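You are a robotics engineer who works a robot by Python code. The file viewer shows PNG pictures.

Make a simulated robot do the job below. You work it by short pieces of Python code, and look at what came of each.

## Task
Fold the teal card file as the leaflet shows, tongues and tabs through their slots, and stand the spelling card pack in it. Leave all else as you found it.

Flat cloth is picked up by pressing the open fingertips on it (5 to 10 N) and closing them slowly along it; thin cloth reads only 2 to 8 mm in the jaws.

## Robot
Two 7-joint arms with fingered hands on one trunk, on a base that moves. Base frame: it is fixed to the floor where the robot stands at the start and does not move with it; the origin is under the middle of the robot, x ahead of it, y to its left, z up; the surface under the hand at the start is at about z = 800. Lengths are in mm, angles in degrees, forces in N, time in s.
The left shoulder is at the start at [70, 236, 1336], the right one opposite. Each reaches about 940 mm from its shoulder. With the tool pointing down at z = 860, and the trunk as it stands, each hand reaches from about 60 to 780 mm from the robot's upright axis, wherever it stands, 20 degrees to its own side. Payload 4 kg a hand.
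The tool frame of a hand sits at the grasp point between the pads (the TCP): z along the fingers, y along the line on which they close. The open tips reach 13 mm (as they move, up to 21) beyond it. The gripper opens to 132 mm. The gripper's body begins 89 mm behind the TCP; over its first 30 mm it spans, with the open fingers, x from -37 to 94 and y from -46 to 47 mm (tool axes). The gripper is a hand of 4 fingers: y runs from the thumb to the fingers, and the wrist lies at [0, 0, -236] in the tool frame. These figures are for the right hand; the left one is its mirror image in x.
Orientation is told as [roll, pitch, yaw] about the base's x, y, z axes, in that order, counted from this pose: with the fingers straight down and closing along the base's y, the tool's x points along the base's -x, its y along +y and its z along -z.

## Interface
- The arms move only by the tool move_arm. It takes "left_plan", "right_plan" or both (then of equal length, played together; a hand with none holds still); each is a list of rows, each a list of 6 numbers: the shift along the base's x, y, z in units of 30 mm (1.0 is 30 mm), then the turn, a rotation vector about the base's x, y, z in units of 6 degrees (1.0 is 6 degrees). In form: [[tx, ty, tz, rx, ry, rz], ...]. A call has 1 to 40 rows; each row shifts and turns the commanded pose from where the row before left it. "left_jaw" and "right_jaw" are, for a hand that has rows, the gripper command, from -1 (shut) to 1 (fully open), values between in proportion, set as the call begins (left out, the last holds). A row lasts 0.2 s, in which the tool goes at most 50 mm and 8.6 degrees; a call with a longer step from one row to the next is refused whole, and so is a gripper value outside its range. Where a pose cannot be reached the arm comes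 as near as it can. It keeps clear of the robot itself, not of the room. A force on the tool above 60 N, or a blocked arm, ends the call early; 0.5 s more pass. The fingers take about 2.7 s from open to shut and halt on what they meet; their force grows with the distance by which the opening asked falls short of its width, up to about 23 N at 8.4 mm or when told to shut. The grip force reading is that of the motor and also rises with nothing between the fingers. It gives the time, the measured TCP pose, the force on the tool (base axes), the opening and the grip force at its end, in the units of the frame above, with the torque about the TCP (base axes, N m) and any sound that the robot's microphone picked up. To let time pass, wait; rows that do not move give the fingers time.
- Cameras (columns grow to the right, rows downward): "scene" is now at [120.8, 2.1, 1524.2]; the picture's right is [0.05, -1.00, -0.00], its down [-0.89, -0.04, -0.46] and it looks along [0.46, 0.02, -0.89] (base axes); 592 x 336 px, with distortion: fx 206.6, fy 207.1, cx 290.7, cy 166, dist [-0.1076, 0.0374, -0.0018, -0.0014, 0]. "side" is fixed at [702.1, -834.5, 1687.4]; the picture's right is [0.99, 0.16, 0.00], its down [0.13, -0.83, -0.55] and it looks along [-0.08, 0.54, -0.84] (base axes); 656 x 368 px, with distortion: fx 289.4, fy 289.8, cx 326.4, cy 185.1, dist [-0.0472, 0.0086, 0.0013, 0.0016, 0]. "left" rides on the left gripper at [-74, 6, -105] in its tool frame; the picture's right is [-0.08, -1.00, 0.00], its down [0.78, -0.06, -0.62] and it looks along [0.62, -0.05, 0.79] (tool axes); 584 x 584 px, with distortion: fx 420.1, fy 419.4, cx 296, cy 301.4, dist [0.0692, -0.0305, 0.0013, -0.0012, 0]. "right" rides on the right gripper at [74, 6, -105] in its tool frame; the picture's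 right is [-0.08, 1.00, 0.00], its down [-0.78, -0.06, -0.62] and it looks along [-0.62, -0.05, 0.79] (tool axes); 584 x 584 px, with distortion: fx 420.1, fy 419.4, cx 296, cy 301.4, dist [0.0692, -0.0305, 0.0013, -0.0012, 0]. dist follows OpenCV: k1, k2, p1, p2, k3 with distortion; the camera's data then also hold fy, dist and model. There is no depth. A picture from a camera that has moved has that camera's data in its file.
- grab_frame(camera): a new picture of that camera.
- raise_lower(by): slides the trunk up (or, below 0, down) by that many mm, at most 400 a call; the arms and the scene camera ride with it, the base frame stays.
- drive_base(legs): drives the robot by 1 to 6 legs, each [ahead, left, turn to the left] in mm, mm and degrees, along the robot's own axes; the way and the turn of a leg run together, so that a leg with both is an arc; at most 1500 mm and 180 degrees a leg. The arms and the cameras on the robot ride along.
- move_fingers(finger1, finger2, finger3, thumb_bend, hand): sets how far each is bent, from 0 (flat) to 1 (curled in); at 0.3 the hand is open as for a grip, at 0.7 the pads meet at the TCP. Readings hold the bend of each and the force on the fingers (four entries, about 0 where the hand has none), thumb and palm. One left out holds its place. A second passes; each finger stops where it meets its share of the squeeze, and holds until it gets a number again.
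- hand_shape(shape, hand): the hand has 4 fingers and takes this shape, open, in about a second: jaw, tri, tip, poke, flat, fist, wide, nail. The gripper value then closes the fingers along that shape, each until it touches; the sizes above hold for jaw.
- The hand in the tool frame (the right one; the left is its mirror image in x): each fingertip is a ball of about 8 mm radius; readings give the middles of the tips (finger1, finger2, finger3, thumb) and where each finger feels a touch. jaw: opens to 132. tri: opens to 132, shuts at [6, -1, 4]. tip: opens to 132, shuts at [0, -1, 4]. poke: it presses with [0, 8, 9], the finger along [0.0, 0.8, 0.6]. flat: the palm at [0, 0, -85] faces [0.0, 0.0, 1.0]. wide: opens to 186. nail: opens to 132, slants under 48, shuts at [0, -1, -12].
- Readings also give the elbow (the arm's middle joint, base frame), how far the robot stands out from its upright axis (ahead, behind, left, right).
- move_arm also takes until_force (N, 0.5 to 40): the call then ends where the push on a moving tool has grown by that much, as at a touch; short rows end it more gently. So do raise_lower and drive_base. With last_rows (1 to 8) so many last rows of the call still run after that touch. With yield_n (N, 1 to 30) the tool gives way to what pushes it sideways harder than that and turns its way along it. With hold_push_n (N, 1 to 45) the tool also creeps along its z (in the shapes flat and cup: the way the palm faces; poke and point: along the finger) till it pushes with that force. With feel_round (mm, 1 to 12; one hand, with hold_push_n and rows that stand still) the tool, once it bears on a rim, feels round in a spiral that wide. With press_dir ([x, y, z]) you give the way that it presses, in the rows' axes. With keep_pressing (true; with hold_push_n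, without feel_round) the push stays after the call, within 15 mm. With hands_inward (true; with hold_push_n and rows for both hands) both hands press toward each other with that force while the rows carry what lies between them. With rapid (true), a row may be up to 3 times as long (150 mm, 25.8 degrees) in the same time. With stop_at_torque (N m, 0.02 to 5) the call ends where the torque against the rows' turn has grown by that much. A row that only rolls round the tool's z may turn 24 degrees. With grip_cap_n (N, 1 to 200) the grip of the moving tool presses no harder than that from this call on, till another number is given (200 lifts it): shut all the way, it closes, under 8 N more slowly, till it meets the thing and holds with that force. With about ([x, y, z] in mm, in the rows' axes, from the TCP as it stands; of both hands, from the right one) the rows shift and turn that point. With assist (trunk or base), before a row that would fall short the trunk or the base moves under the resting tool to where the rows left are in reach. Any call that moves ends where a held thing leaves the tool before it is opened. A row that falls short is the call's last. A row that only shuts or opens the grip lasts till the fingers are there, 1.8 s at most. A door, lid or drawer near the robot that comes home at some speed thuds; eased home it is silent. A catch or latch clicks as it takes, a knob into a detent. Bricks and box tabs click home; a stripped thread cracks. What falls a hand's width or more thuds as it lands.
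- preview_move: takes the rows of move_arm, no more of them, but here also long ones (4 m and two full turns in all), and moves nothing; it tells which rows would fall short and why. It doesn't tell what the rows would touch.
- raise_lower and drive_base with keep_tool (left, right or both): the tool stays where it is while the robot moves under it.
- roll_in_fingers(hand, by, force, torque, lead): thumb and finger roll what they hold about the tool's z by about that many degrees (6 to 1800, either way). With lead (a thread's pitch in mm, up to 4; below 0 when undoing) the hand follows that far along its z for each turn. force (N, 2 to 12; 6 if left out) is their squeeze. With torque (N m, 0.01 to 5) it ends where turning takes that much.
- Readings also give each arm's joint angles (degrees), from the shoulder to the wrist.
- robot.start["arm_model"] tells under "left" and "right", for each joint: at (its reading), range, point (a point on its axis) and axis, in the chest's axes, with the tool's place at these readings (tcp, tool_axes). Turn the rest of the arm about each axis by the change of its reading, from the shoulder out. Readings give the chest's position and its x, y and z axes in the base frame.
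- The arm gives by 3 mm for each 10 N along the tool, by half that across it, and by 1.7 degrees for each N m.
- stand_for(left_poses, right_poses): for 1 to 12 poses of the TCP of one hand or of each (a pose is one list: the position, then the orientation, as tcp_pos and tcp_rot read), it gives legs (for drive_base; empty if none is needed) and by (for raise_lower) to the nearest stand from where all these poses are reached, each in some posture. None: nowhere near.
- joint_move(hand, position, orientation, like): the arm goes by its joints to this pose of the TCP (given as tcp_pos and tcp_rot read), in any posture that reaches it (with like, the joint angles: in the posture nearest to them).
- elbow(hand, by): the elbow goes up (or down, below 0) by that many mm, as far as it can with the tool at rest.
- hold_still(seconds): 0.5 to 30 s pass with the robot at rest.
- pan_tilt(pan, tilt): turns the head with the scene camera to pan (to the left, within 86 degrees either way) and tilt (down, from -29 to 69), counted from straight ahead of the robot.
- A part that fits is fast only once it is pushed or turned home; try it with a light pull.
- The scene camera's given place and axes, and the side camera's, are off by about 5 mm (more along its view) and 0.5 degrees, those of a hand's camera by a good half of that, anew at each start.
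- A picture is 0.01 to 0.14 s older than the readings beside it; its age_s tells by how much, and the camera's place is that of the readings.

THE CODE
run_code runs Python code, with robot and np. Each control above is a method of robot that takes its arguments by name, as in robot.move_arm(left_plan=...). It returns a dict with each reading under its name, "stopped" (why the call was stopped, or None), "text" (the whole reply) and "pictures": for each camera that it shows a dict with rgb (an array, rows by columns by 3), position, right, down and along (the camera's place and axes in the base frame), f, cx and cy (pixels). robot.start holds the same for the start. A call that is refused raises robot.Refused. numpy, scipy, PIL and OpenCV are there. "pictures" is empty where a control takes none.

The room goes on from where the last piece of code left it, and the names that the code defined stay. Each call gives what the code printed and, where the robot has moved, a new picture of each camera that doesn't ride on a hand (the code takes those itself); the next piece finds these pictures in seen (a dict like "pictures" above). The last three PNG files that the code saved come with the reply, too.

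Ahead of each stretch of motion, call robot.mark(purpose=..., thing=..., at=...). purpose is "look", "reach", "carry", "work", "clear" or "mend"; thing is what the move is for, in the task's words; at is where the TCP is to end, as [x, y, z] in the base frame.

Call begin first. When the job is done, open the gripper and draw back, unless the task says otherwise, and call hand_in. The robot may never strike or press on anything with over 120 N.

Request:
begin()

```text
The code runs in /workdir/runs/start0.
clock: 0.0
left_tcp_pos: [604.5, 234.7, 935.1]
left_tcp_rot: [0.0, 0.0, -0.1]
left_contact_force: [0.0, 0.2, -0.3]
left_torque: [-0.03, -0.02, 0.0]
left_gripper_width: 131.8
left_grip_force: 0.0
left_shape: jaw
left_bend: [0.3, 0.3, 0.3, 0.3]
left_finger forces: [0.1, 0.0, 0.0, 0.0, 0.0, 0.0]
left_fingertips: [[-23.2, 74.4, 5.0], [-0.5, 73.7, 5.1], [23.2, 73.7, 5.2], [-0.4, -76.5, 4.0]]
left_joint angles: [28.7, 1.8, -3.3, 86.8, 7.2, -115.5, 85.5]
left_elbow: [264.7, 245.9, 1045.9]
right_tcp_pos: [426.2, -233.0, 1055.2]
right_tcp_rot: [0.0, 0.1, -0.1]
right_contact_force: [-0.3, 0.6, 0.4]
right_torque: [0.01, -0.02, 0.0]
right_gripper_width: 132.0
right_grip_force: 0.0
right_shape: jaw
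right_bend: [0.3, 0.3, 0.3, 0.3]
right_finger forces: [0.1, 0.1, 0.0, 0.0, 0.0, 0.1]
right_fingertips: [[23.6, 74.2, 4.9], [0.0, 73.6, 4.9], [-23.2, 74.3, 4.8], [0.0, -74.8, 3.7]]
right_joint angles: [106.3, 51.4, -103.1, 126.7, -83.7, 7.8, 74.6]
right_elbow: [305.2, -489.5, 1397.4]
trunk travel left (down, up): [-816.0, 124.0]
robot x, y, heading: [2.4, -0.7, -0.1]
stands out: [705.0, 288.0, 318.0, 561.0]
chest position: [5.1, -2.0, 1335.5]
chest axes: [[1.0, 0.0, -0.0035], [0.0, 1.0, 0.0006], [0.0035, -0.0006, 1.0]]
head pan, tilt: [2.6, 62.3]
at 0 s; pictures: scene, side
```

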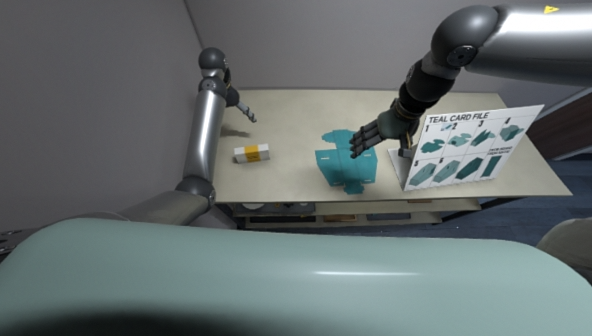

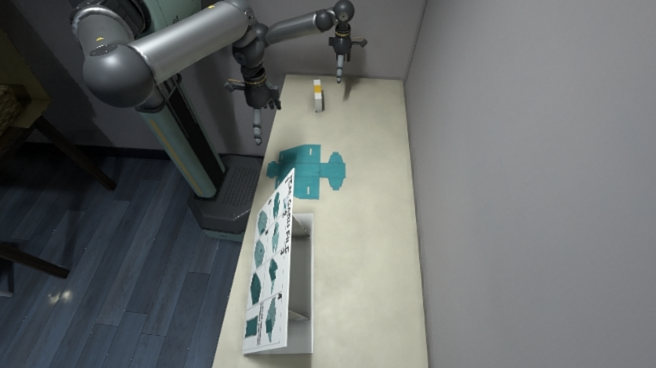

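```python
from PIL import Image
import cv2, os
print(os.getcwd())
print(robot.start.keys())
pics={}
for c in ['scene','side','left','right']:
    r=robot.grab_frame(camera=c)
    p=r['pictures'][c]; pics[c]=p
    print(c,{k:(v if k!='rgb' else v.shape) for k,v in p.items()})
def save(a,name,s=1,box=None):
    im=Image.fromarray(a)
    if box: im=im.crop(box)
    if s!=1: im=im.resize((int(im.width*s),int(im.height*s)),Image.LANCZOS)
    im.save(name)
save(pics['scene']['rgb'],'a.png',6,(380,90,560,200))
save(pics['left']['rgb'],'b.png',1.5)
save(pics['right']['rgb'],'c.png',1.5)
print(robot.start['arm_model'])
```

```text
/workdir/runs/start0
dict_keys(['stopped', 'text', 'clock', 'left_tcp_pos', 'left_tcp_rot', 'left_contact_force', 'left_torque', 'left_gripper_width', 'left_grip_force', 'left_shape', 'left_bend', 'left_finger forces', 'left_fingertips', 'left_joint angles', 'left_elbow', 'right_tcp_pos', 'right_tcp_rot', 'right_contact_force', 'right_torque', 'right_gripper_width', 'right_grip_force', 'right_shape', 'right_bend', 'right_finger forces', 'right_fingertips', 'right_joint angles', 'right_elbow', 'trunk travel left (down, up)', 'robot x, y, heading', 'stands out', 'chest position', 'chest axes', 'head pan, tilt', 'pictures', 'arm_model'])
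scene {'position': array([ 120.8,    2.1, 1524.2]), 'right': array([ 4.620e-02, -9.989e-01, -8.000e-04]), 'down': array([-0.8864, -0.0406, -0.461 ]), 'along': array([ 0.4605,  0.0219, -0.8874]), 'f': 206.6, 'cx': 290.7, 'cy': 166.0, 'fy': 207.1, 'dist': array([-0.1076,  0.0374, -0.0018, -0.0014,  0.    ]), 'model': 'radial', 'age_s': 0.042, 'rgb': (336, 592, 3)}
side {'position': array([ 702.1, -834.5, 1687.4]), 'right': array([0.9879, 0.1553, 0.    ]), 'down': array([ 0.1302, -0.8279, -0.5455]), 'along': array([-0.0847,  0.5389, -0.8381]), 'f': 289.4, 'cx': 326.4, 'cy': 185.1, 'fy': 289.8, 'dist': array([-0.0472,  0.0086,  0.0013,  0.0016,  0.    ]), 'model': 'radial', 'age_s': 0.093, 'rgb': (368, 656, 3)}
left {'position': array([ 680.3,  239.2, 1039.8]), 'right': array([ 0.0768, -0.9971, -0.0013]), 'down': array([-0.7849, -0.0613,  0.6166]), 'along': array([-0.6149, -0.0462, -0.7873]), 'f': 420.1, 'cx': 296.0, 'cy': 301.4, 'fy': 419.4, 'dist': array([ 0.0692, -0.0305,  0.0013, -0.0012,  0.    ]), 'model': 'radial', 'age_s': 0.035, 'rgb': (584, 584, 3)}
right {'position': array([ 352. , -227. , 1159.7]), 'right': array([0.077 , 0.9971, 0.001 ]), 'down': array([ 0.7861, -0.0614,  0.615 ]), 'along': array([ 0.6133, -0.0466, -0.7885]), 'f': 420.1, 'cx': 296.0, 'cy': 301.4, 'fy': 419.4, 'dist': array([ 0.0692, -0.0305,  0.0013, -0.0012,  0.    ]), 'model': 'radial', 'age_s': 0.045, 'rgb': (584, 584, 3)}
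{'left': {'at': [28.74, 1.75, -3.25, 86.84, 7.19, -115.48, 85.53], 'range': [[-66.0, 170.0], [-23.0, 147.0], [-147.0, 147.0], [2.0, 144.0], [-84.0, 84.0], [-115.0, 115.0], [-172.0, 172.0]], 'point': [[65.3, 163.0, 0.4], [65.3, 236.3, 0.4], [115.7, 239.4, -90.8], [260.8, 245.0, -288.4], [526.5, 230.7, -195.4], [597.0, 236.2, -161.2], [597.3, 236.2, -216.2]], 'axis': [[0.0, -1.0, 0.0006], [0.8752, 0.0003, 0.4838], [-0.4836, -0.03, 0.8748], [-0.0349, -0.998, -0.0536], [-0.4347, -0.0331, 0.9], [0.0779, -0.997, 0.001], [-0.0064, 0.0005, 1.0]], 'slides': [False, False, False, False, False, False, False], 'tcp': [598.5, 236.1, -397.5], 'tool_axes': [[-1.0, 0.0, -0.0064], [0.0, 1.0, -0.0005], [0.0064, -0.0005, -1.0]]}, 'right': {'at': [106.26, 51.42, -103.11, 126.68, -83.72, 7.75, 74.56], 'range': [[-66.0, 170.0], [-23.0, 147.0], [-147.0, 147.0], [2.0, 144.0], [-84.0, 84.0], [-115.0, 115.0], [-172.0, 172.0]], 'point': [[65.3, -161.5, 0.6], [65.3, -234.7, 0.6], [127.7, -316.2, 19.1], [298.0, -487.2, 62.1], [406.4, -228.2, 36.4], [417.0, -231.1, -41.3], [417.4, -231.1, -96.3]], 'axis': [[0.0, -1.0, 0.0006], [0.2833, -0.0006, -0.959], [0.598, -0.7816, 0.1772], [-0.106, 0.142, 0.9842], [0.9542, -0.2641, 0.1408], [0.2666, 0.9638, 0.0008], [0.006, -0.0008, -1.0]], 'slides': [False, False, False, False, False, False, False], 'tcp': [418.5, -231.2, -277.6], 'tool_axes': [[-1.0, 0.0004, -0.006], [0.0004, 1.0, -0.0008], [0.006, -0.0008, -1.0]]}}
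at 0 s; pictures: a.png, b.png, c.png
```

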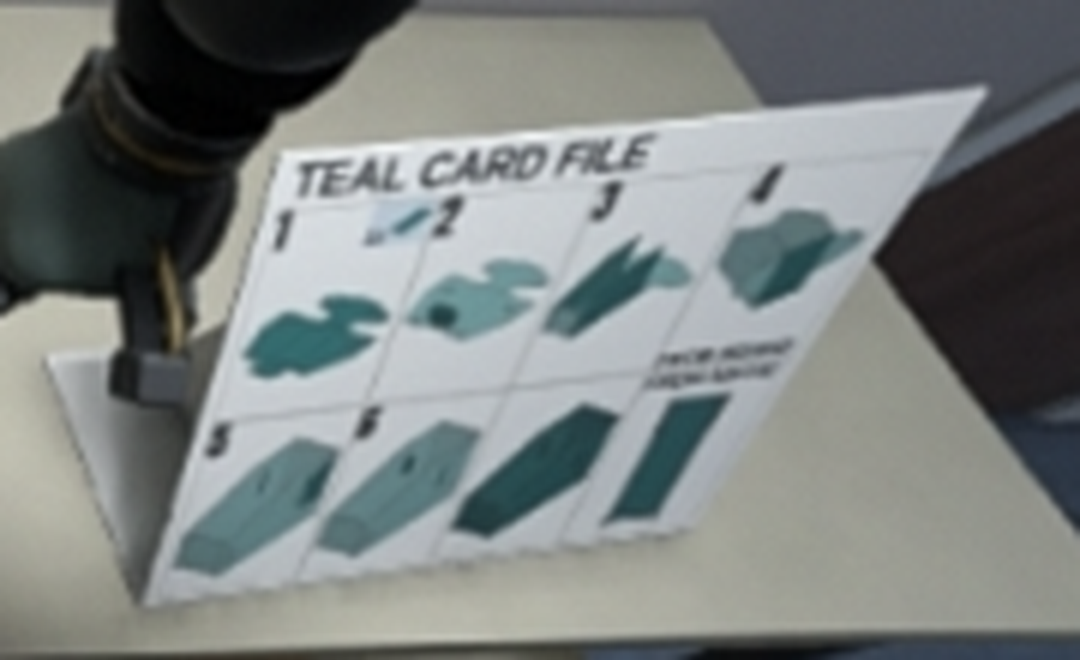

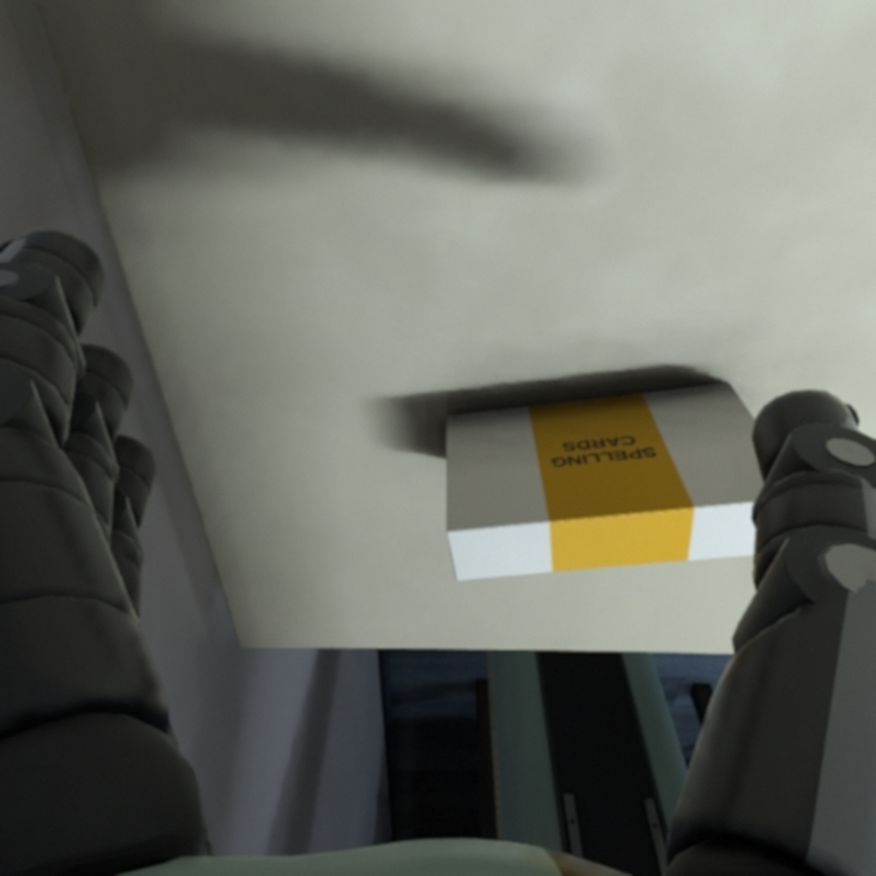

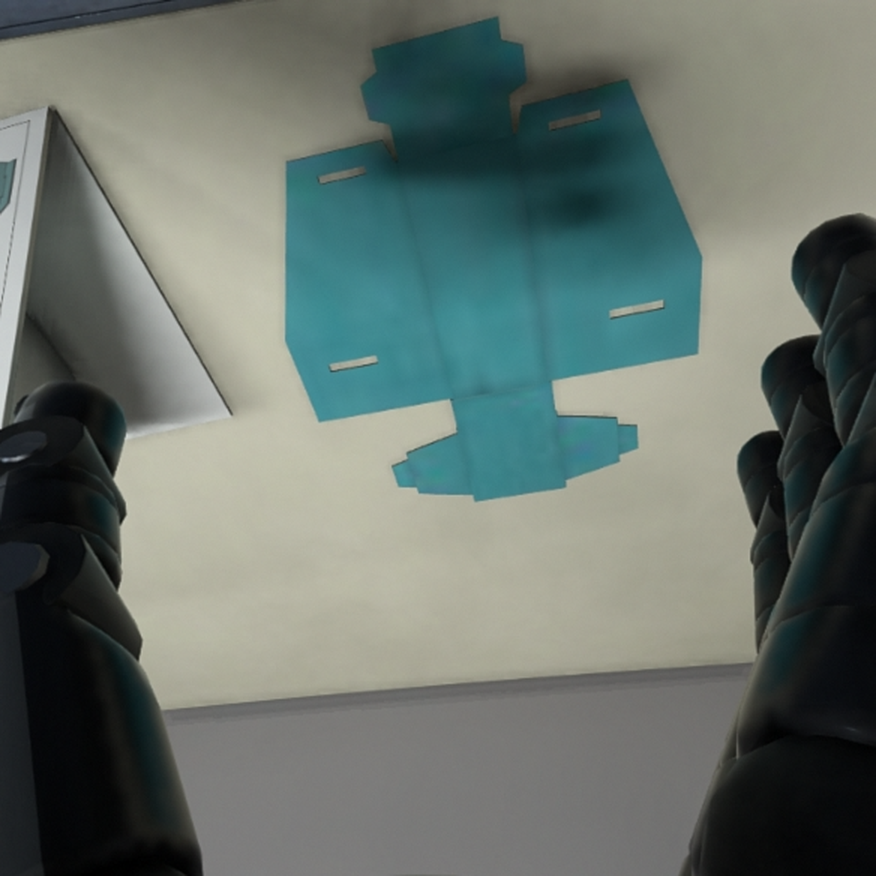

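```python
from scipy.spatial.transform import Rotation as Rot
def K(p): return np.array([[p['f'],0,p['cx']],[0,p['fy'],p['cy']],[0,0,1.]])
def Rc(p): return np.array([p['right'],p['down'],p['along']],float)
def ray(p,uv):
    uv=np.array(uv,float).reshape(-1,1,2)
    n=cv2.undistortPointsIter(uv,K(p),np.array(p['dist'],float),None,None,(cv2.TERM_CRITERIA_COUNT,50,0)).reshape(-1,2)
    d=np.c_[n,np.ones(len(n))]@Rc(p)
    return d/np.linalg.norm(d,axis=1)[:,None]
def onz(p,uv,z):
    d=ray(p,uv); t=(z-p['position'][2])/d[:,2]
    return p['position']+d*t[:,None]
def proj(p,P):
    P=np.array(P,float).reshape(-1,3)
    c=(P-p['position'])@Rc(p).T
    uv,_=cv2.projectPoints(c,np.zeros(3),np.zeros(3),K(p),np.array(p['dist'],float))
    return uv.reshape(-1,2)
def tri(obs):
    A=np.zeros((3,3));b=np.zeros(3)
    for p,uv in obs:
        d=ray(p,uv)[0]; M=np.eye(3)-np.outer(d,d); A+=M; b+=M@p['position']
    X=np.linalg.solve(A,b)
    return X,[np.round(proj(p,X)[0]-uv,1) for p,uv in obs]
def avg(cam,n=8):
    acc=0
    for i in range(n):
        p=robot.grab_frame(camera=cam)['pictures'][cam]; acc=acc+p['rgb'].astype(float)
    p=dict(p); p['rgb']=np.clip(acc/n+.5,0,255).astype(np.uint8); return p
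def rect(p,o,u,v,w,h,s):
    # plane origin o (top-left), axes u (right), v (down), size in mm, s px/mm
    o,u,v=map(lambda a:np.array(a,float),(o,u,v))
    gx,gy=np.meshgrid(np.arange(int(w*s))/s,np.arange(int(h*s))/s)
    P=o+gx[...,None]*u+gy[...,None]*v
    c=(P-p['position'])@Rc(p).T
    x=c[...,0]/c[...,2];y=c[...,1]/c[...,2]; k1,k2,p1,p2,k3=p['dist']; r2=x*x+y*y
    f=1+k1*r2+k2*r2*r2
    xd=x*f+2*p1*x*y+p2*(r2+2*x*x); yd=y*f+p1*(r2+2*y*y)+2*p2*x*y
    mx=(xd*p['f']+p['cx']);my=(yd*p['fy']+p['cy'])
    mx[(c[...,2]<=0)|(r2>4)]=-100
    return cv2.remap(p['rgb'],mx.astype(np.float32),my.astype(np.float32),cv2.INTER_CUBIC)
np.set_printoptions(suppress=True,precision=1,linewidth=160)
P0={c:avg(c) for c in ['scene','side','left','right']}
def top(p,z,x0,x1,y0,y1,s,grid=50):
    im=rect(p,[x1,y1,z],[0,-1,0],[-1,0,0],y1-y0,x1-x0,s).copy()
    if grid:
        for x in range(int(np.ceil(x0/grid))*grid,int(x1),grid):
            r=int((x1-x)*s); cv2.line(im,(0,r),(12,r),(255,0,0),1); cv2.putText(im,str(x),(14,r+4),0,.4,(255,0,0))
        for y in range(int(np.ceil(y0/grid))*grid,int(y1),grid):
            c=int((y1-y)*s); cv2.line(im,(c,0),(c,12),(255,0,0),1); cv2.putText(im,str(y),(c-12,24),0,.4,(255,0,0))
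    return im
save(top(P0['right'],800,330,730,-400,0,2.5),'a.png')
save(np.vstack([top(P0['scene'],800,300,900,-800,400,1),top(P0['side'],800,300,900,-800,400,1)]),'b.png')
save(P0['side']['rgb'],'c.png',4,(220,60,400,360))
```

```text
at 0 s; pictures: a.png, b.png, c.png
```

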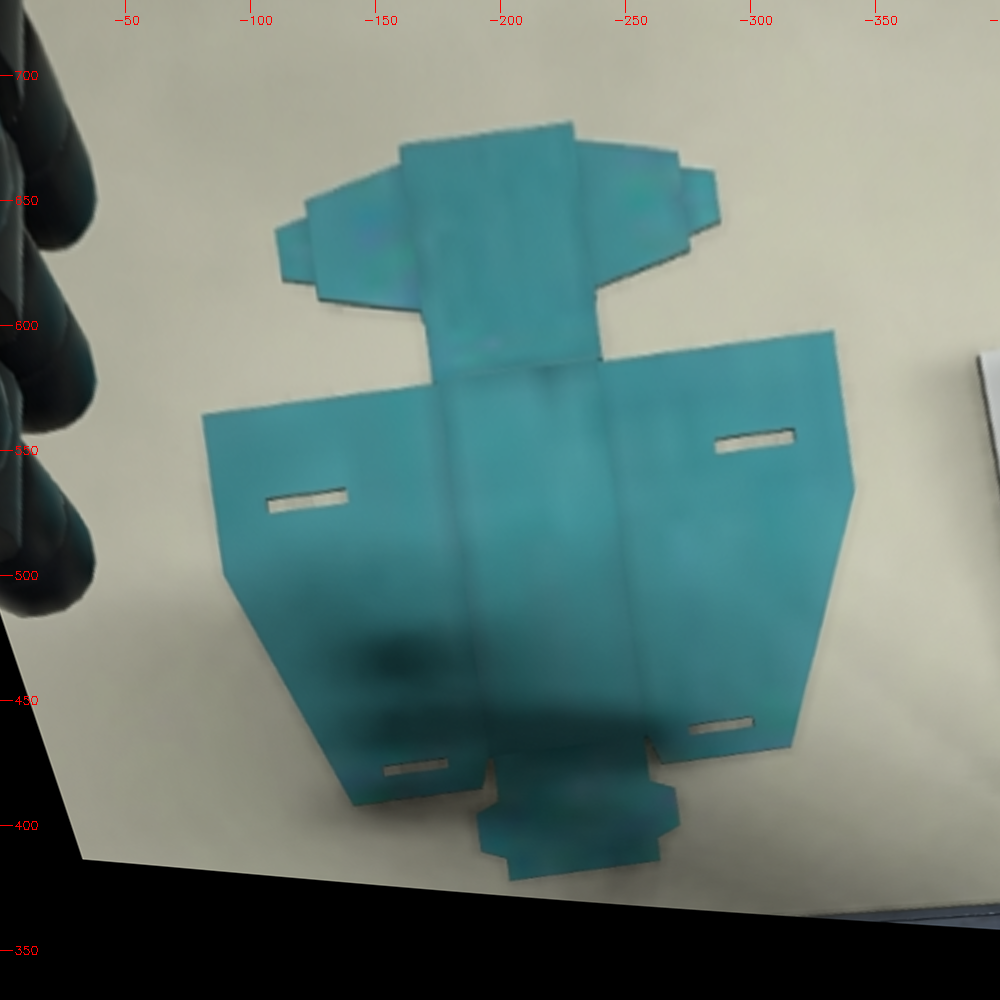

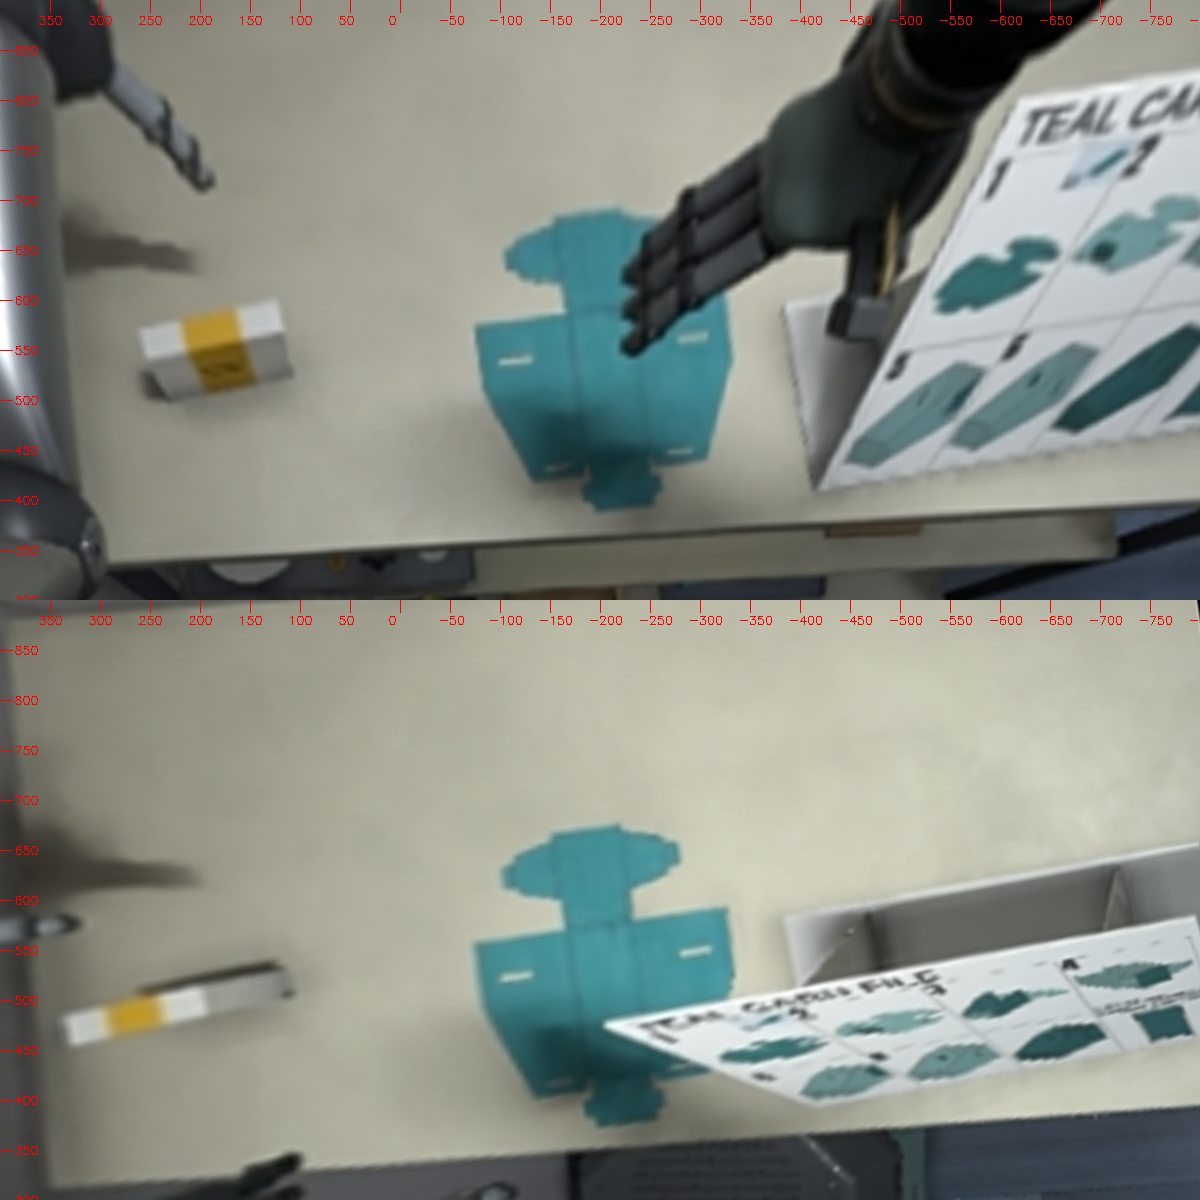

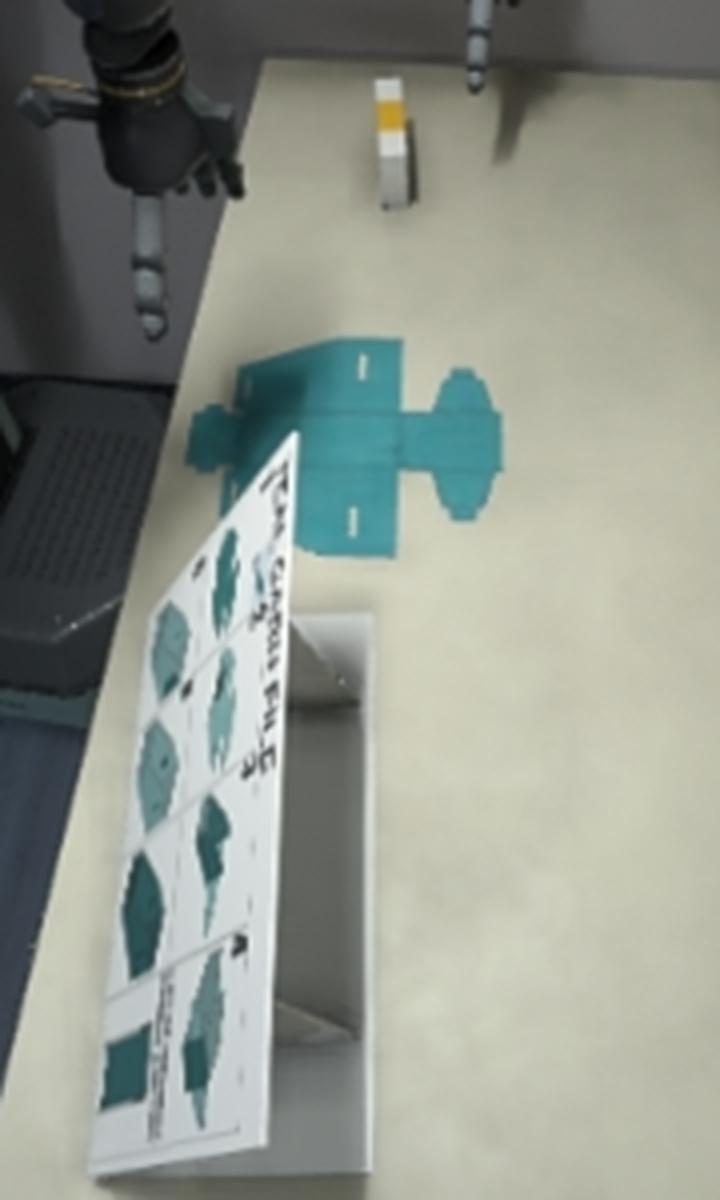

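```python
sc=[(426.2,114.8),(544.2,103.8),(403.7,190.3),(495.3,178.7)]
sd=[(293.5,167.5),(285.8,345.8),(257,212),(242,352.5)]
C=[]
for a,b in zip(sc,sd):
    X,e=tri([(P0['scene'],a),(P0['side'],b)]); print(X,e); C.append(X)
C=np.array(C); LEAF=C
u=(C[1]-C[0]); w=np.linalg.norm(u); u/=w
v=(C[2]-C[0]); h=np.linalg.norm(v); v/=h
print(w,h,u,v)
sc32=avg('scene',24)
save(rect(sc32,C[0]-10*u-10*v,u,v,w+20,h+20,3),'a.png')
save(rect(P0['side'],C[0]-10*u-10*v,u,v,w+20,h+20,3),'b.png')
```

```text
[ 546.7 -390.6 1066.5] [array([0.8, 1. ]), array([ 1.3, -0.7])]
[ 621.2 -804.7 1062.3] [array([1.1, 0.5]), array([ 1.4, -0.7])]
[ 401.3 -414.2  813.7] [array([1. , 1.1]), array([ 1.5, -0.6])]
[ 472.5 -828.9  801.1] [array([0.5, 0.3]), array([ 0.7, -0.3])]
420.75301014375236 292.5948606292736 [ 0.2 -1.  -0. ] [-0.5 -0.1 -0.9]
at 0 s; pictures: a.png, b.png
```

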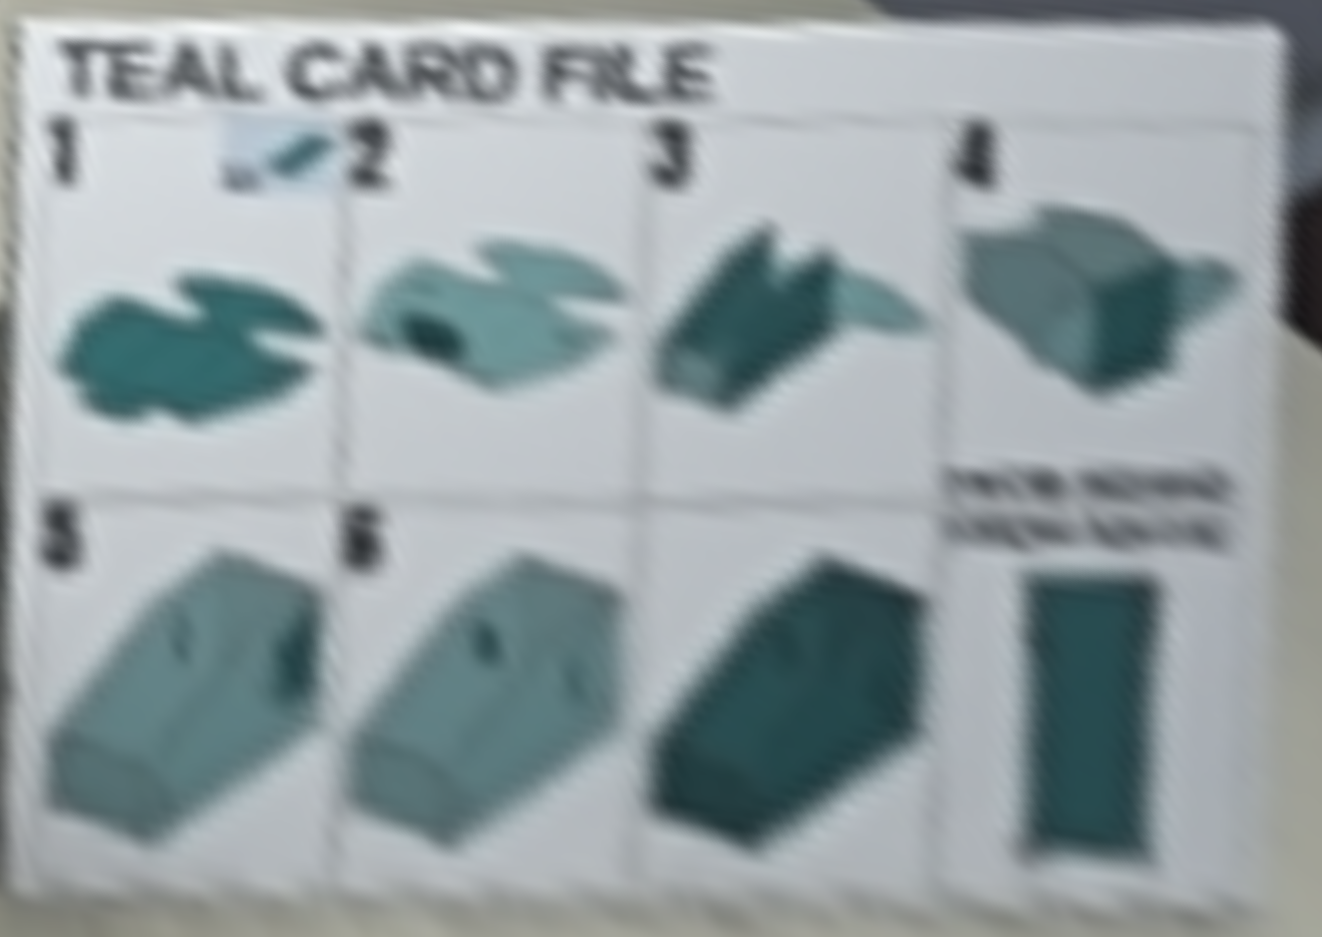

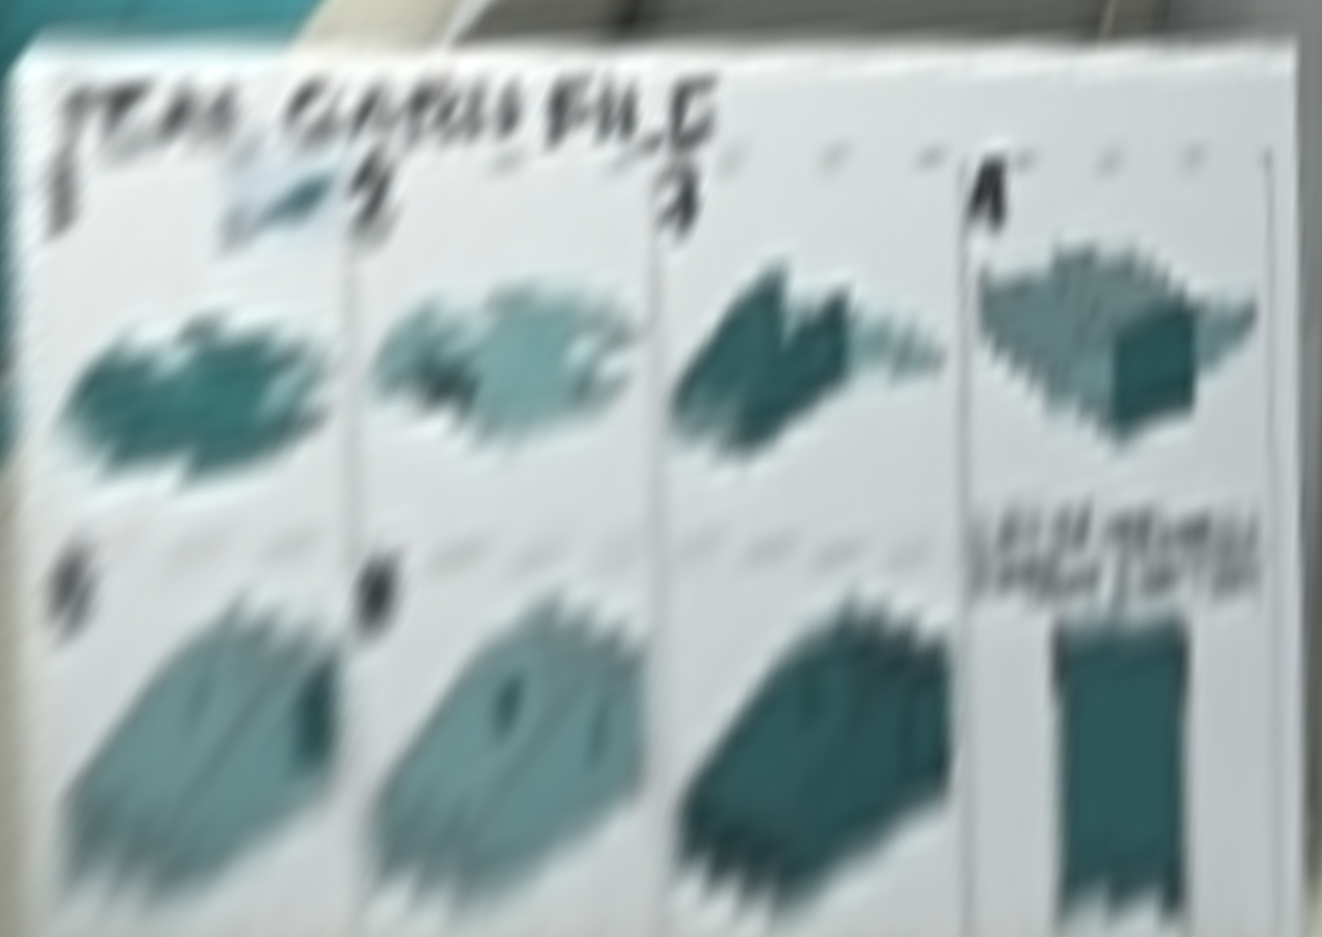

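```python
P0['right']=avg('right',16); P0['left']=avg('left',16)
save(P0['right']['rgb'],'a.png',5,(240,190,480,350))
save(P0['right']['rgb'],'b.png',5,(180,0,440,140))
L=np.hstack([P0['left']['rgb'][140:400,0:130],P0['left']['rgb'][240:500,454:584],P0['right']['rgb'][240:500,0:130],P0['right']['rgb'][130:390,454:584]])
save((255*(L/255.)**0.55).astype(np.uint8),'c.png',3)
```

```text
at 0 s; pictures: a.png, b.png, c.png
```

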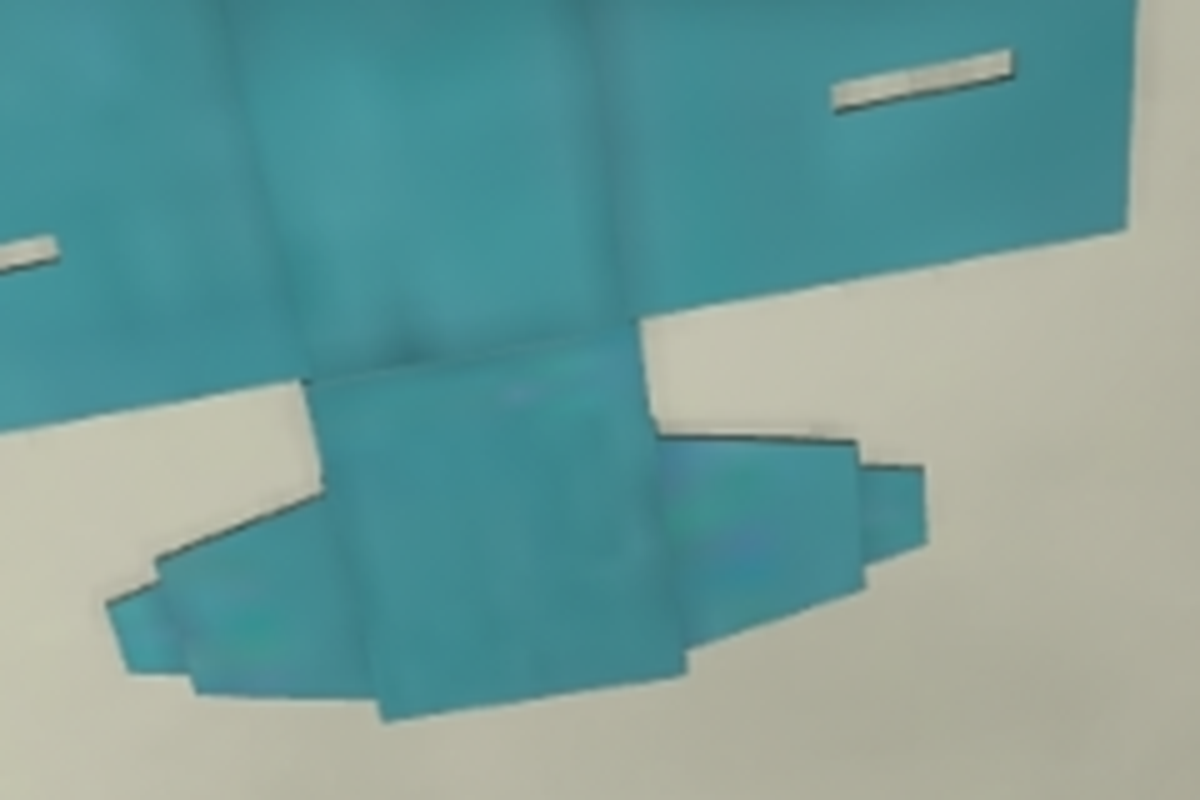

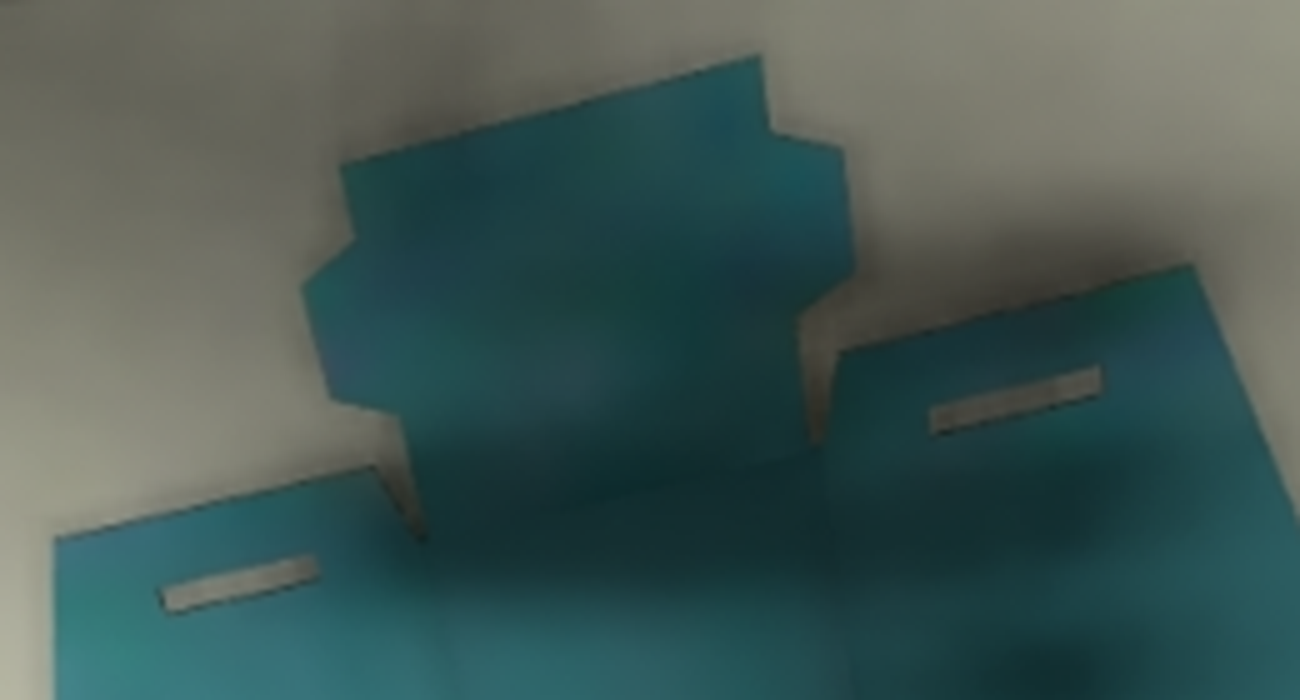

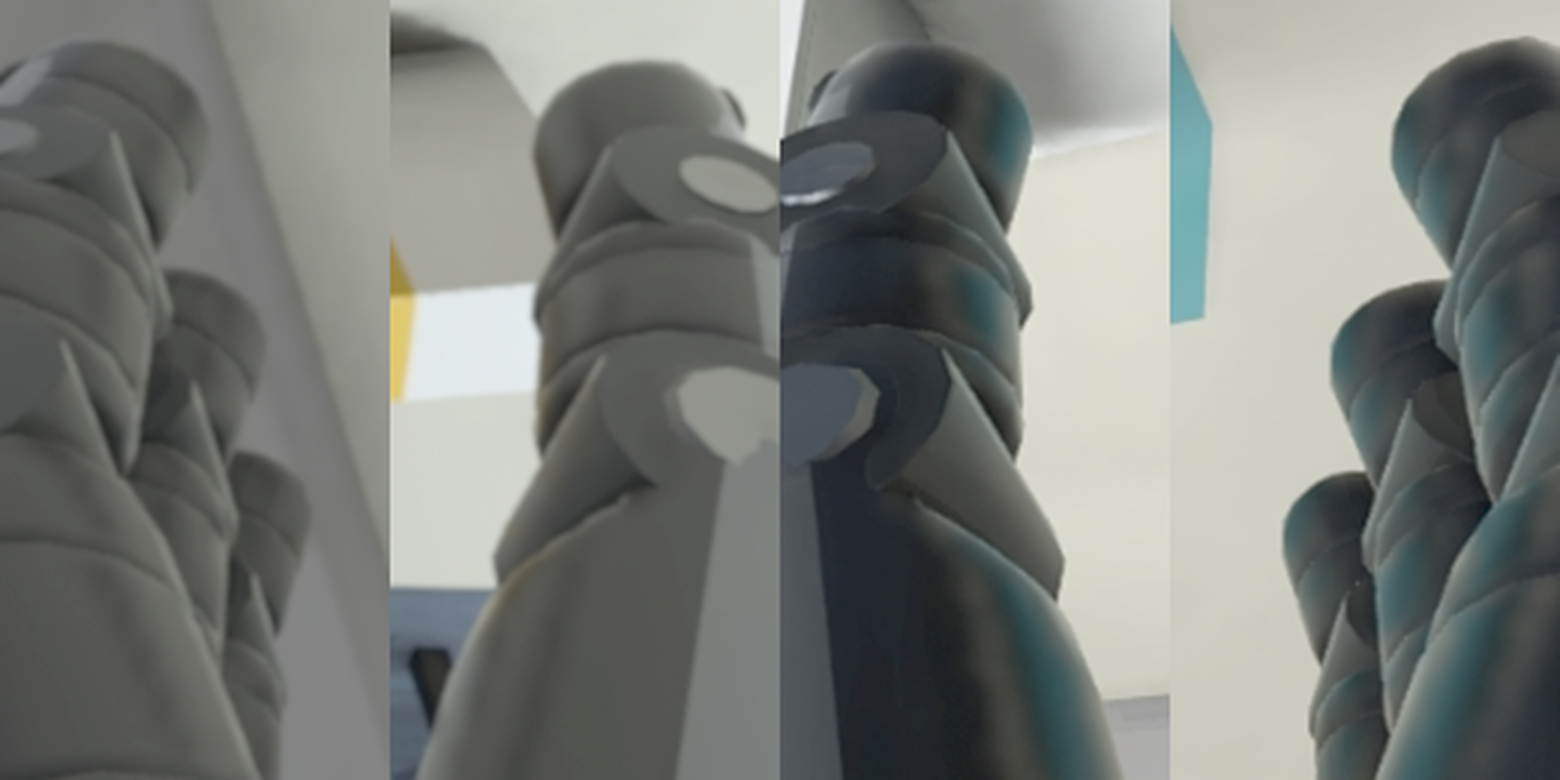

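```python
pr=P0['right']
def A(x,y): return (240+x/5-.4,190+y/5-.4)
def B(x,y): return (180+x/5-.4,0+y/5-.4)
pts=dict(
 backTL=A(687,673),backTR=A(384,723),back0L=A(640,319),back0R=A(302,381),
 wingL_lo0=A(657,436),wingL_lo1=A(858,442),wingL_hi1=A(866,587),wingL_hi0=A(686,650),
 tabL_lo0=A(860,467),tabL_lo1=A(924,467),tabL_hi1=A(928,543),tabL_hi0=A(865,567),
 wingR_lo0=A(325,492),wingR_lo1=A(155,561),wingR_hi1=A(195,694),wingR_hi0=A(378,700),
 tabR_lo0=A(160,582),tabR_lo1=A(106,603),tabR_hi1=A(129,673),tabR_hi0=A(190,676),
 sideL_back=A(1128,229),slotL_a=A(831,86),slotL_b=A(1011,49),slotL_c=A(1015,77),slotL_d=A(835,114),
 frontTL=B(761,54),frontTR=B(340,165),tongL_hi0=B(771,131),tongL_hi1=B(843,148),tongL_lo1=B(855,271),tongL_lo0=B(799,315),
 tongR_hi0=B(355,240),tongR_hi1=B(302,286),tongR_lo1=B(331,400),tongR_lo0=B(400,416),
 notchL=B(818,452),notchR=B(424,545),sideL_f0=B(839,351),sideL_f1=B(1193,263),sideR_f0=B(375,466),sideR_f1=B(54,539),
 fsL_a=B(929,408),fsL_b=B(1100,365),fsL_c=B(1104,393),fsL_d=B(933,436),fsR_a=B(159,590),fsR_b=B(315,552),fsR_c=B(321,577),fsR_d=B(168,616),
 sideL_knee=(702/1.5-.2,257/1.5-.2),sideR_knee=(286/1.5-.2,342/1.5-.2),sideR_back=(320/1.5-.2,422/1.5-.2))
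W={k:onz(pr,v,801)[0] for k,v in pts.items()}
pairs=[('backTL','backTR'),('wingL_hi1','wingR_hi1'),('wingL_lo1','wingR_lo1'),('sideL_back','sideR_back'),('sideL_knee','sideR_knee'),('sideL_f1','sideR_f1'),('frontTL','frontTR')]
d=sum(W[a]-W[b] for a,b in pairs); yaw=np.degrees(np.arctan2(-d[0],d[1])); print('yaw',yaw)
U=np.array([np.cos(np.radians(yaw)),np.sin(np.radians(yaw)),0]);V=np.array([-U[1],U[0],0])
O=(W['notchL']+W['notchR'])/2
O=O+V*np.mean([((W[a]+W[b])/2-O)@V for a,b in pairs]); print(O)
for k in W: print(k,np.round([(W[k]-O)@U,(W[k]-O)@V],1))
def S(x,y): return (220+x/4-.4,60+y/4-.4)
for k,s in [('sideL_back',S(402,339)),('sideR_back',S(396,558)),('backTL',S(502,411)),('backTR',S(502,471))]:
    print(k,tri([(pr,pts[k]),(P0['side'],s)]))
print('edge',onz(pr,[(2,26),(80,12),(150,1)],800))
pl=P0['left']
print('pack bottom',onz(pl,[(447/1.5,415/1.5),(728/1.5,381/1.5)],800))
print(tri([(pl,(447/1.5,531/1.5)),(P0['side'],S(401,79))]),tri([(pl,(458/1.5,580/1.5)),(P0['side'],S(375,79))]))
print('edge L',onz(pl,[(241/1.5,647/1.5),(730/1.5,654/1.5)],800))
```

```text
yaw 7.7536261042606505
[ 431.9 -226.9  801. ]
backTL [245.7  34.5]
backTR [246.3 -35.1]
back0L [150.3  34.3]
back0R [150.4 -34.3]
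wingL_lo0 [179.2  34.7]
wingL_lo1 [189.5  75. ]
wingL_hi1 [228.9  74.9]
wingL_hi0 [238.8  35. ]
tabL_lo0 [196.   75.1]
tabL_lo1 [198.9  88. ]
tabL_hi1 [219.4  88.3]
tabL_hi0 [223.2  74.9]
wingR_lo0 [178.8 -35.2]
wingR_lo1 [189.1 -74.9]
wingR_hi1 [228.4 -75.5]
wingR_hi0 [239.1 -35.1]
tabR_lo0 [195.  -75.3]
tabR_lo1 [198.2 -88.4]
tabR_hi1 [219.1 -88.6]
tabR_hi0 [222.9 -75.4]
sideL_back [150.2 127.2]
slotL_a [108.   73.7]
slotL_b [107.8 105.5]
slotL_c [113.5 106.3]
slotL_d [113.8  74.1]
frontTL [-50.5  30.4]
frontTR [-50.5 -30.2]
tongL_hi0 [-41.6  30.4]
tongL_hi1 [-37.4  40.1]
tongL_lo1 [-22.3  39.9]
tongL_lo0 [-18.6  31. ]
tongR_hi0 [-41.4 -30.6]
tongR_hi1 [-37.5 -39.8]
tongR_lo1 [-22.5 -39.9]
tongR_lo0 [-18.2 -30.3]
notchL [ 0.  31.3]
notchR [ -0.  -31.4]
sideL_f0 [-12.7  36.2]
sideL_f1 [-12.6  88. ]
sideR_f0 [-12.4 -35.9]
sideR_f1 [-12.7 -88.1]
fsL_a [-2.3 48.6]
fsL_b [-2.4 74.2]
fsL_c [ 1.5 74.5]
fsL_d [ 1.7 48.8]
fsR_a [ -2.3 -74.5]
fsR_b [ -2.6 -48.5]
fsR_c [  1.1 -48.7]
fsR_d [  1.7 -74.4]
sideL_knee [ 86.2 127.1]
sideR_knee [  86.7 -126.9]
sideR_back [ 150.  -126.5]
sideL_back (array([558.4, -84. , 810.5]), [array([0.5, 0.4]), array([-0.1,  0.1])])
sideR_back (array([ 594.7, -330.4,  805.8]), [array([0.3, 0.3]), array([-0.1,  0.1])])
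backTL (array([ 666.6, -158.8,  808.3]), [array([1.9, 1.6]), array([-0.4,  0.6])])
backTR (array([ 675.2, -227.1,  808.9]), [array([1.2, 1.1]), array([-0.3,  0.4])])
edge [[ 371.1 -434.3  800. ]
 [ 366.7 -377.2  800. ]
 [ 363.8 -327.4  800. ]]
pack bottom [[514.9 225.4 800. ]
 [542.4 103.8 800. ]]
(array([509. , 227.4, 876.3]), [array([-4.1,  9. ]), array([0.8, 1. ])]) (array([481.2, 221.2, 876.6]), [array([-4.6,  9.7]), array([0.8, 1.2])])
edge L [[328.2 340.  800. ]
 [345.9  33.  800. ]]
at 0 s; pictures: none, as the robot has not moved
```

```python
from scipy.optimize import least_squares
R0=np.diag([-1.,1,-1])
def Rof(rpy): return Rot.from_euler('xyz',rpy,degrees=True).as_matrix()@R0
def rpyof(R): return Rot.from_matrix(R@R0).as_euler('xyz',degrees=True)
AM=robot.start['arm_model']
def fk(h,q,chest):
    m=AM[h]; R=np.eye(3); t=np.zeros(3); P=[]
    for i in range(7):
        p=np.array(m['point'][i]); a=np.array(m['axis'][i]); a=a/np.linalg.norm(a)
        P.append(R@p+t+chest)
        Ri=Rot.from_rotvec(a*np.radians(q[i]-m['at'][i])).as_matrix()
        t=t+R@(p-Ri@p); R=R@Ri
    return R@np.array(m['tcp'])+t+chest, R@np.array(m['tool_axes']).T, np.array(P)
def ik(h,pos,R,chest,q0):
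    lo,hi=np.array(AM[h]['range']).T; mid=(lo+hi)/2; half=(hi-lo)/2
    def f(q):
        p,Rq,_=fk(h,q,chest)
        return np.r_[p-pos,200*Rot.from_matrix(Rq@R.T).as_rotvec(),1.0*((q-mid)/half)**3]
    s=least_squares(f,np.clip(q0,lo+1,hi-1),bounds=(lo,hi))
    return s.x,np.linalg.norm(s.fun[:6]),fk(h,s.x,chest)[2][3]
print('behind',onz(P0['side'],[(112,186),(66,274),(200,200),(260,160),(235,238),(190,225)],0), onz(P0['side'],[(48,100)],750))
for ch in [(5,0,1335),(-100,-130,1335),(-100,-130,1235),(-150,-180,1235)]:
    ch=np.array(ch,float); print('chest',ch)
    for h,pos,rpy in [('left',(285,-100,770),(0,-65,3)),('left',(350,-100,840),(0,-65,3)),('right',(515,-215,810),(0,0,-82)),('right',(400,-97,810),(0,0,-87)),('right',(570,-90,820),(0,0,-87))]:
        q,e,el=ik(h,np.array(pos,float),Rof(rpy),ch,np.array([30,30,-30,90,0,-60,60 if h=='left' else 0.]))
        print(h,pos,q,round(e,1),el)
print(robot.stand_for(left_poses=[[285,-100,770,0,-65,3],[350,-100,840,0,-65,3]],right_poses=[[515,-215,810,0,0,-82],[400,-97,810,0,0,-87]]))
```

```text
behind [[-981.4    6.8    0. ]
 [-917.5 -618.5    0. ]
 [-299.6   -1.8    0. ]
 [  11.3  393.     0. ]
 [  27.4 -227.6    0. ]
 [-291.9 -189.1    0. ]] [[-870.6   59.1  750. ]]
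chest [   5.    0. 1335.]
left (285, -100, 770) [-29.7 -14.4 -57.9  71.3  62.2  14.2  93.5] 0.0 [ -77.3  123.7 1040. ]
left (350, -100, 840) [-25.7 -12.8 -60.7  86.6  63.4   2.6  81.5] 0.0 [ -59.   132.6 1028.4]
right (515, -215, 810) [  10.6    3.6  -11.4   92.1   25.2 -103.3  -22. ] 0.0 [ 165.6 -250.4 1000.5]
right (400, -97, 810) [  -1.     7.5  -32.2  108.7   23.2 -105.2    7.1] 0.0 [  91.7 -263.5  988.7]
right (570, -90, 820) [  22.8   -5.   -21.8   76.    24.4 -100.    -5.1] 0.0 [ 231.9 -193.2 1029.3]
chest [-100. -130. 1335.]
left (285, -100, 770) [-22.2   3.4 -51.4  90.1  54.   -3.2  94.4] 0.0 [-147.1  102.3 1005.2]
left (350, -100, 840) [-16.5   3.4 -50.9 100.6  55.  -15.1  85.5] 0.0 [-113.2  102.3  995.5]
right (515, -215, 810) [ 37.4  -5.3  -7.7  51.7 -51.8 -89.3  53.1] 0.0 [ 200.7 -328.6 1080.8]
right (400, -97, 810) [ 18.7 -10.  -35.3  77.5  19.8 -99.1  13.8] 0.0 [  99.3 -286.8 1023.1]
right (570, -90, 820) [ 59.3 -21.4 -12.1  10.2  -0.1 -70.3  21.5] 7.9 [ 257.5 -232.  1198.9]
chest [-100. -130. 1235.]
left (285, -100, 770) [-27.1   3.9 -53.1 110.7  57.2  -9.8  78. ] 0.0 [-175.2  104.8  916.1]
left (350, -100, 840) [-19.4  -0.8 -51.3 117.8  59.8 -21.1  66.2] 0.0 [-130.5   76.5  901.3]
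right (515, -215, 810) [  34.4   -5.8  -21.5   73.    24.  -108.8   -9.9] 0.0 [ 184.7 -318.2  968.5]
right (400, -97, 810) [  24.5   -7.8  -39.3   88.8   24.1 -114.7   13.9] 0.0 [ 129.9 -298.2  935.4]
right (570, -90, 820) [ 60.3 -17.5 -11.3  26.1 -37.4 -87.6  55.1] 0.0 [ 267.2 -254.2 1100.3]
chest [-150. -180. 1235.]
left (285, -100, 770) [-21.7   9.8 -47.7 112.7  53.4 -18.2  82.9] 0.0 [-191.8   92.6  905.4]
left (350, -100, 840) [-12.8   5.8 -45.3 118.1  55.7 -30.5  73. ] 0.0 [-139.    68.8  891. ]
right (515, -215, 810) [ 56.  -10.6  -5.4  33.9 -59.9 -91.5  63.7] 0.0 [ 215.9 -347.7 1071.8]
right (400, -97, 810) [  33.   -16.9  -36.3   69.8   25.2 -107.6   11.9] 0.0 [ 115.5 -295.8  975.9]
right (570, -90, 820) [ 67.1 -23.  -11.3  12.8  -9.7 -75.3  32. ] 29.9 [ 219.9 -273.3 1141.2]
{'stopped': None, 'text': 'legs: [[0.0, -75.0, 0.0]]\nby: 0.0', 'legs': [[0.0, -75.0, 0.0]], 'by': 0.0, 'pictures': {}}
at 0 s; pictures: scene, side
```

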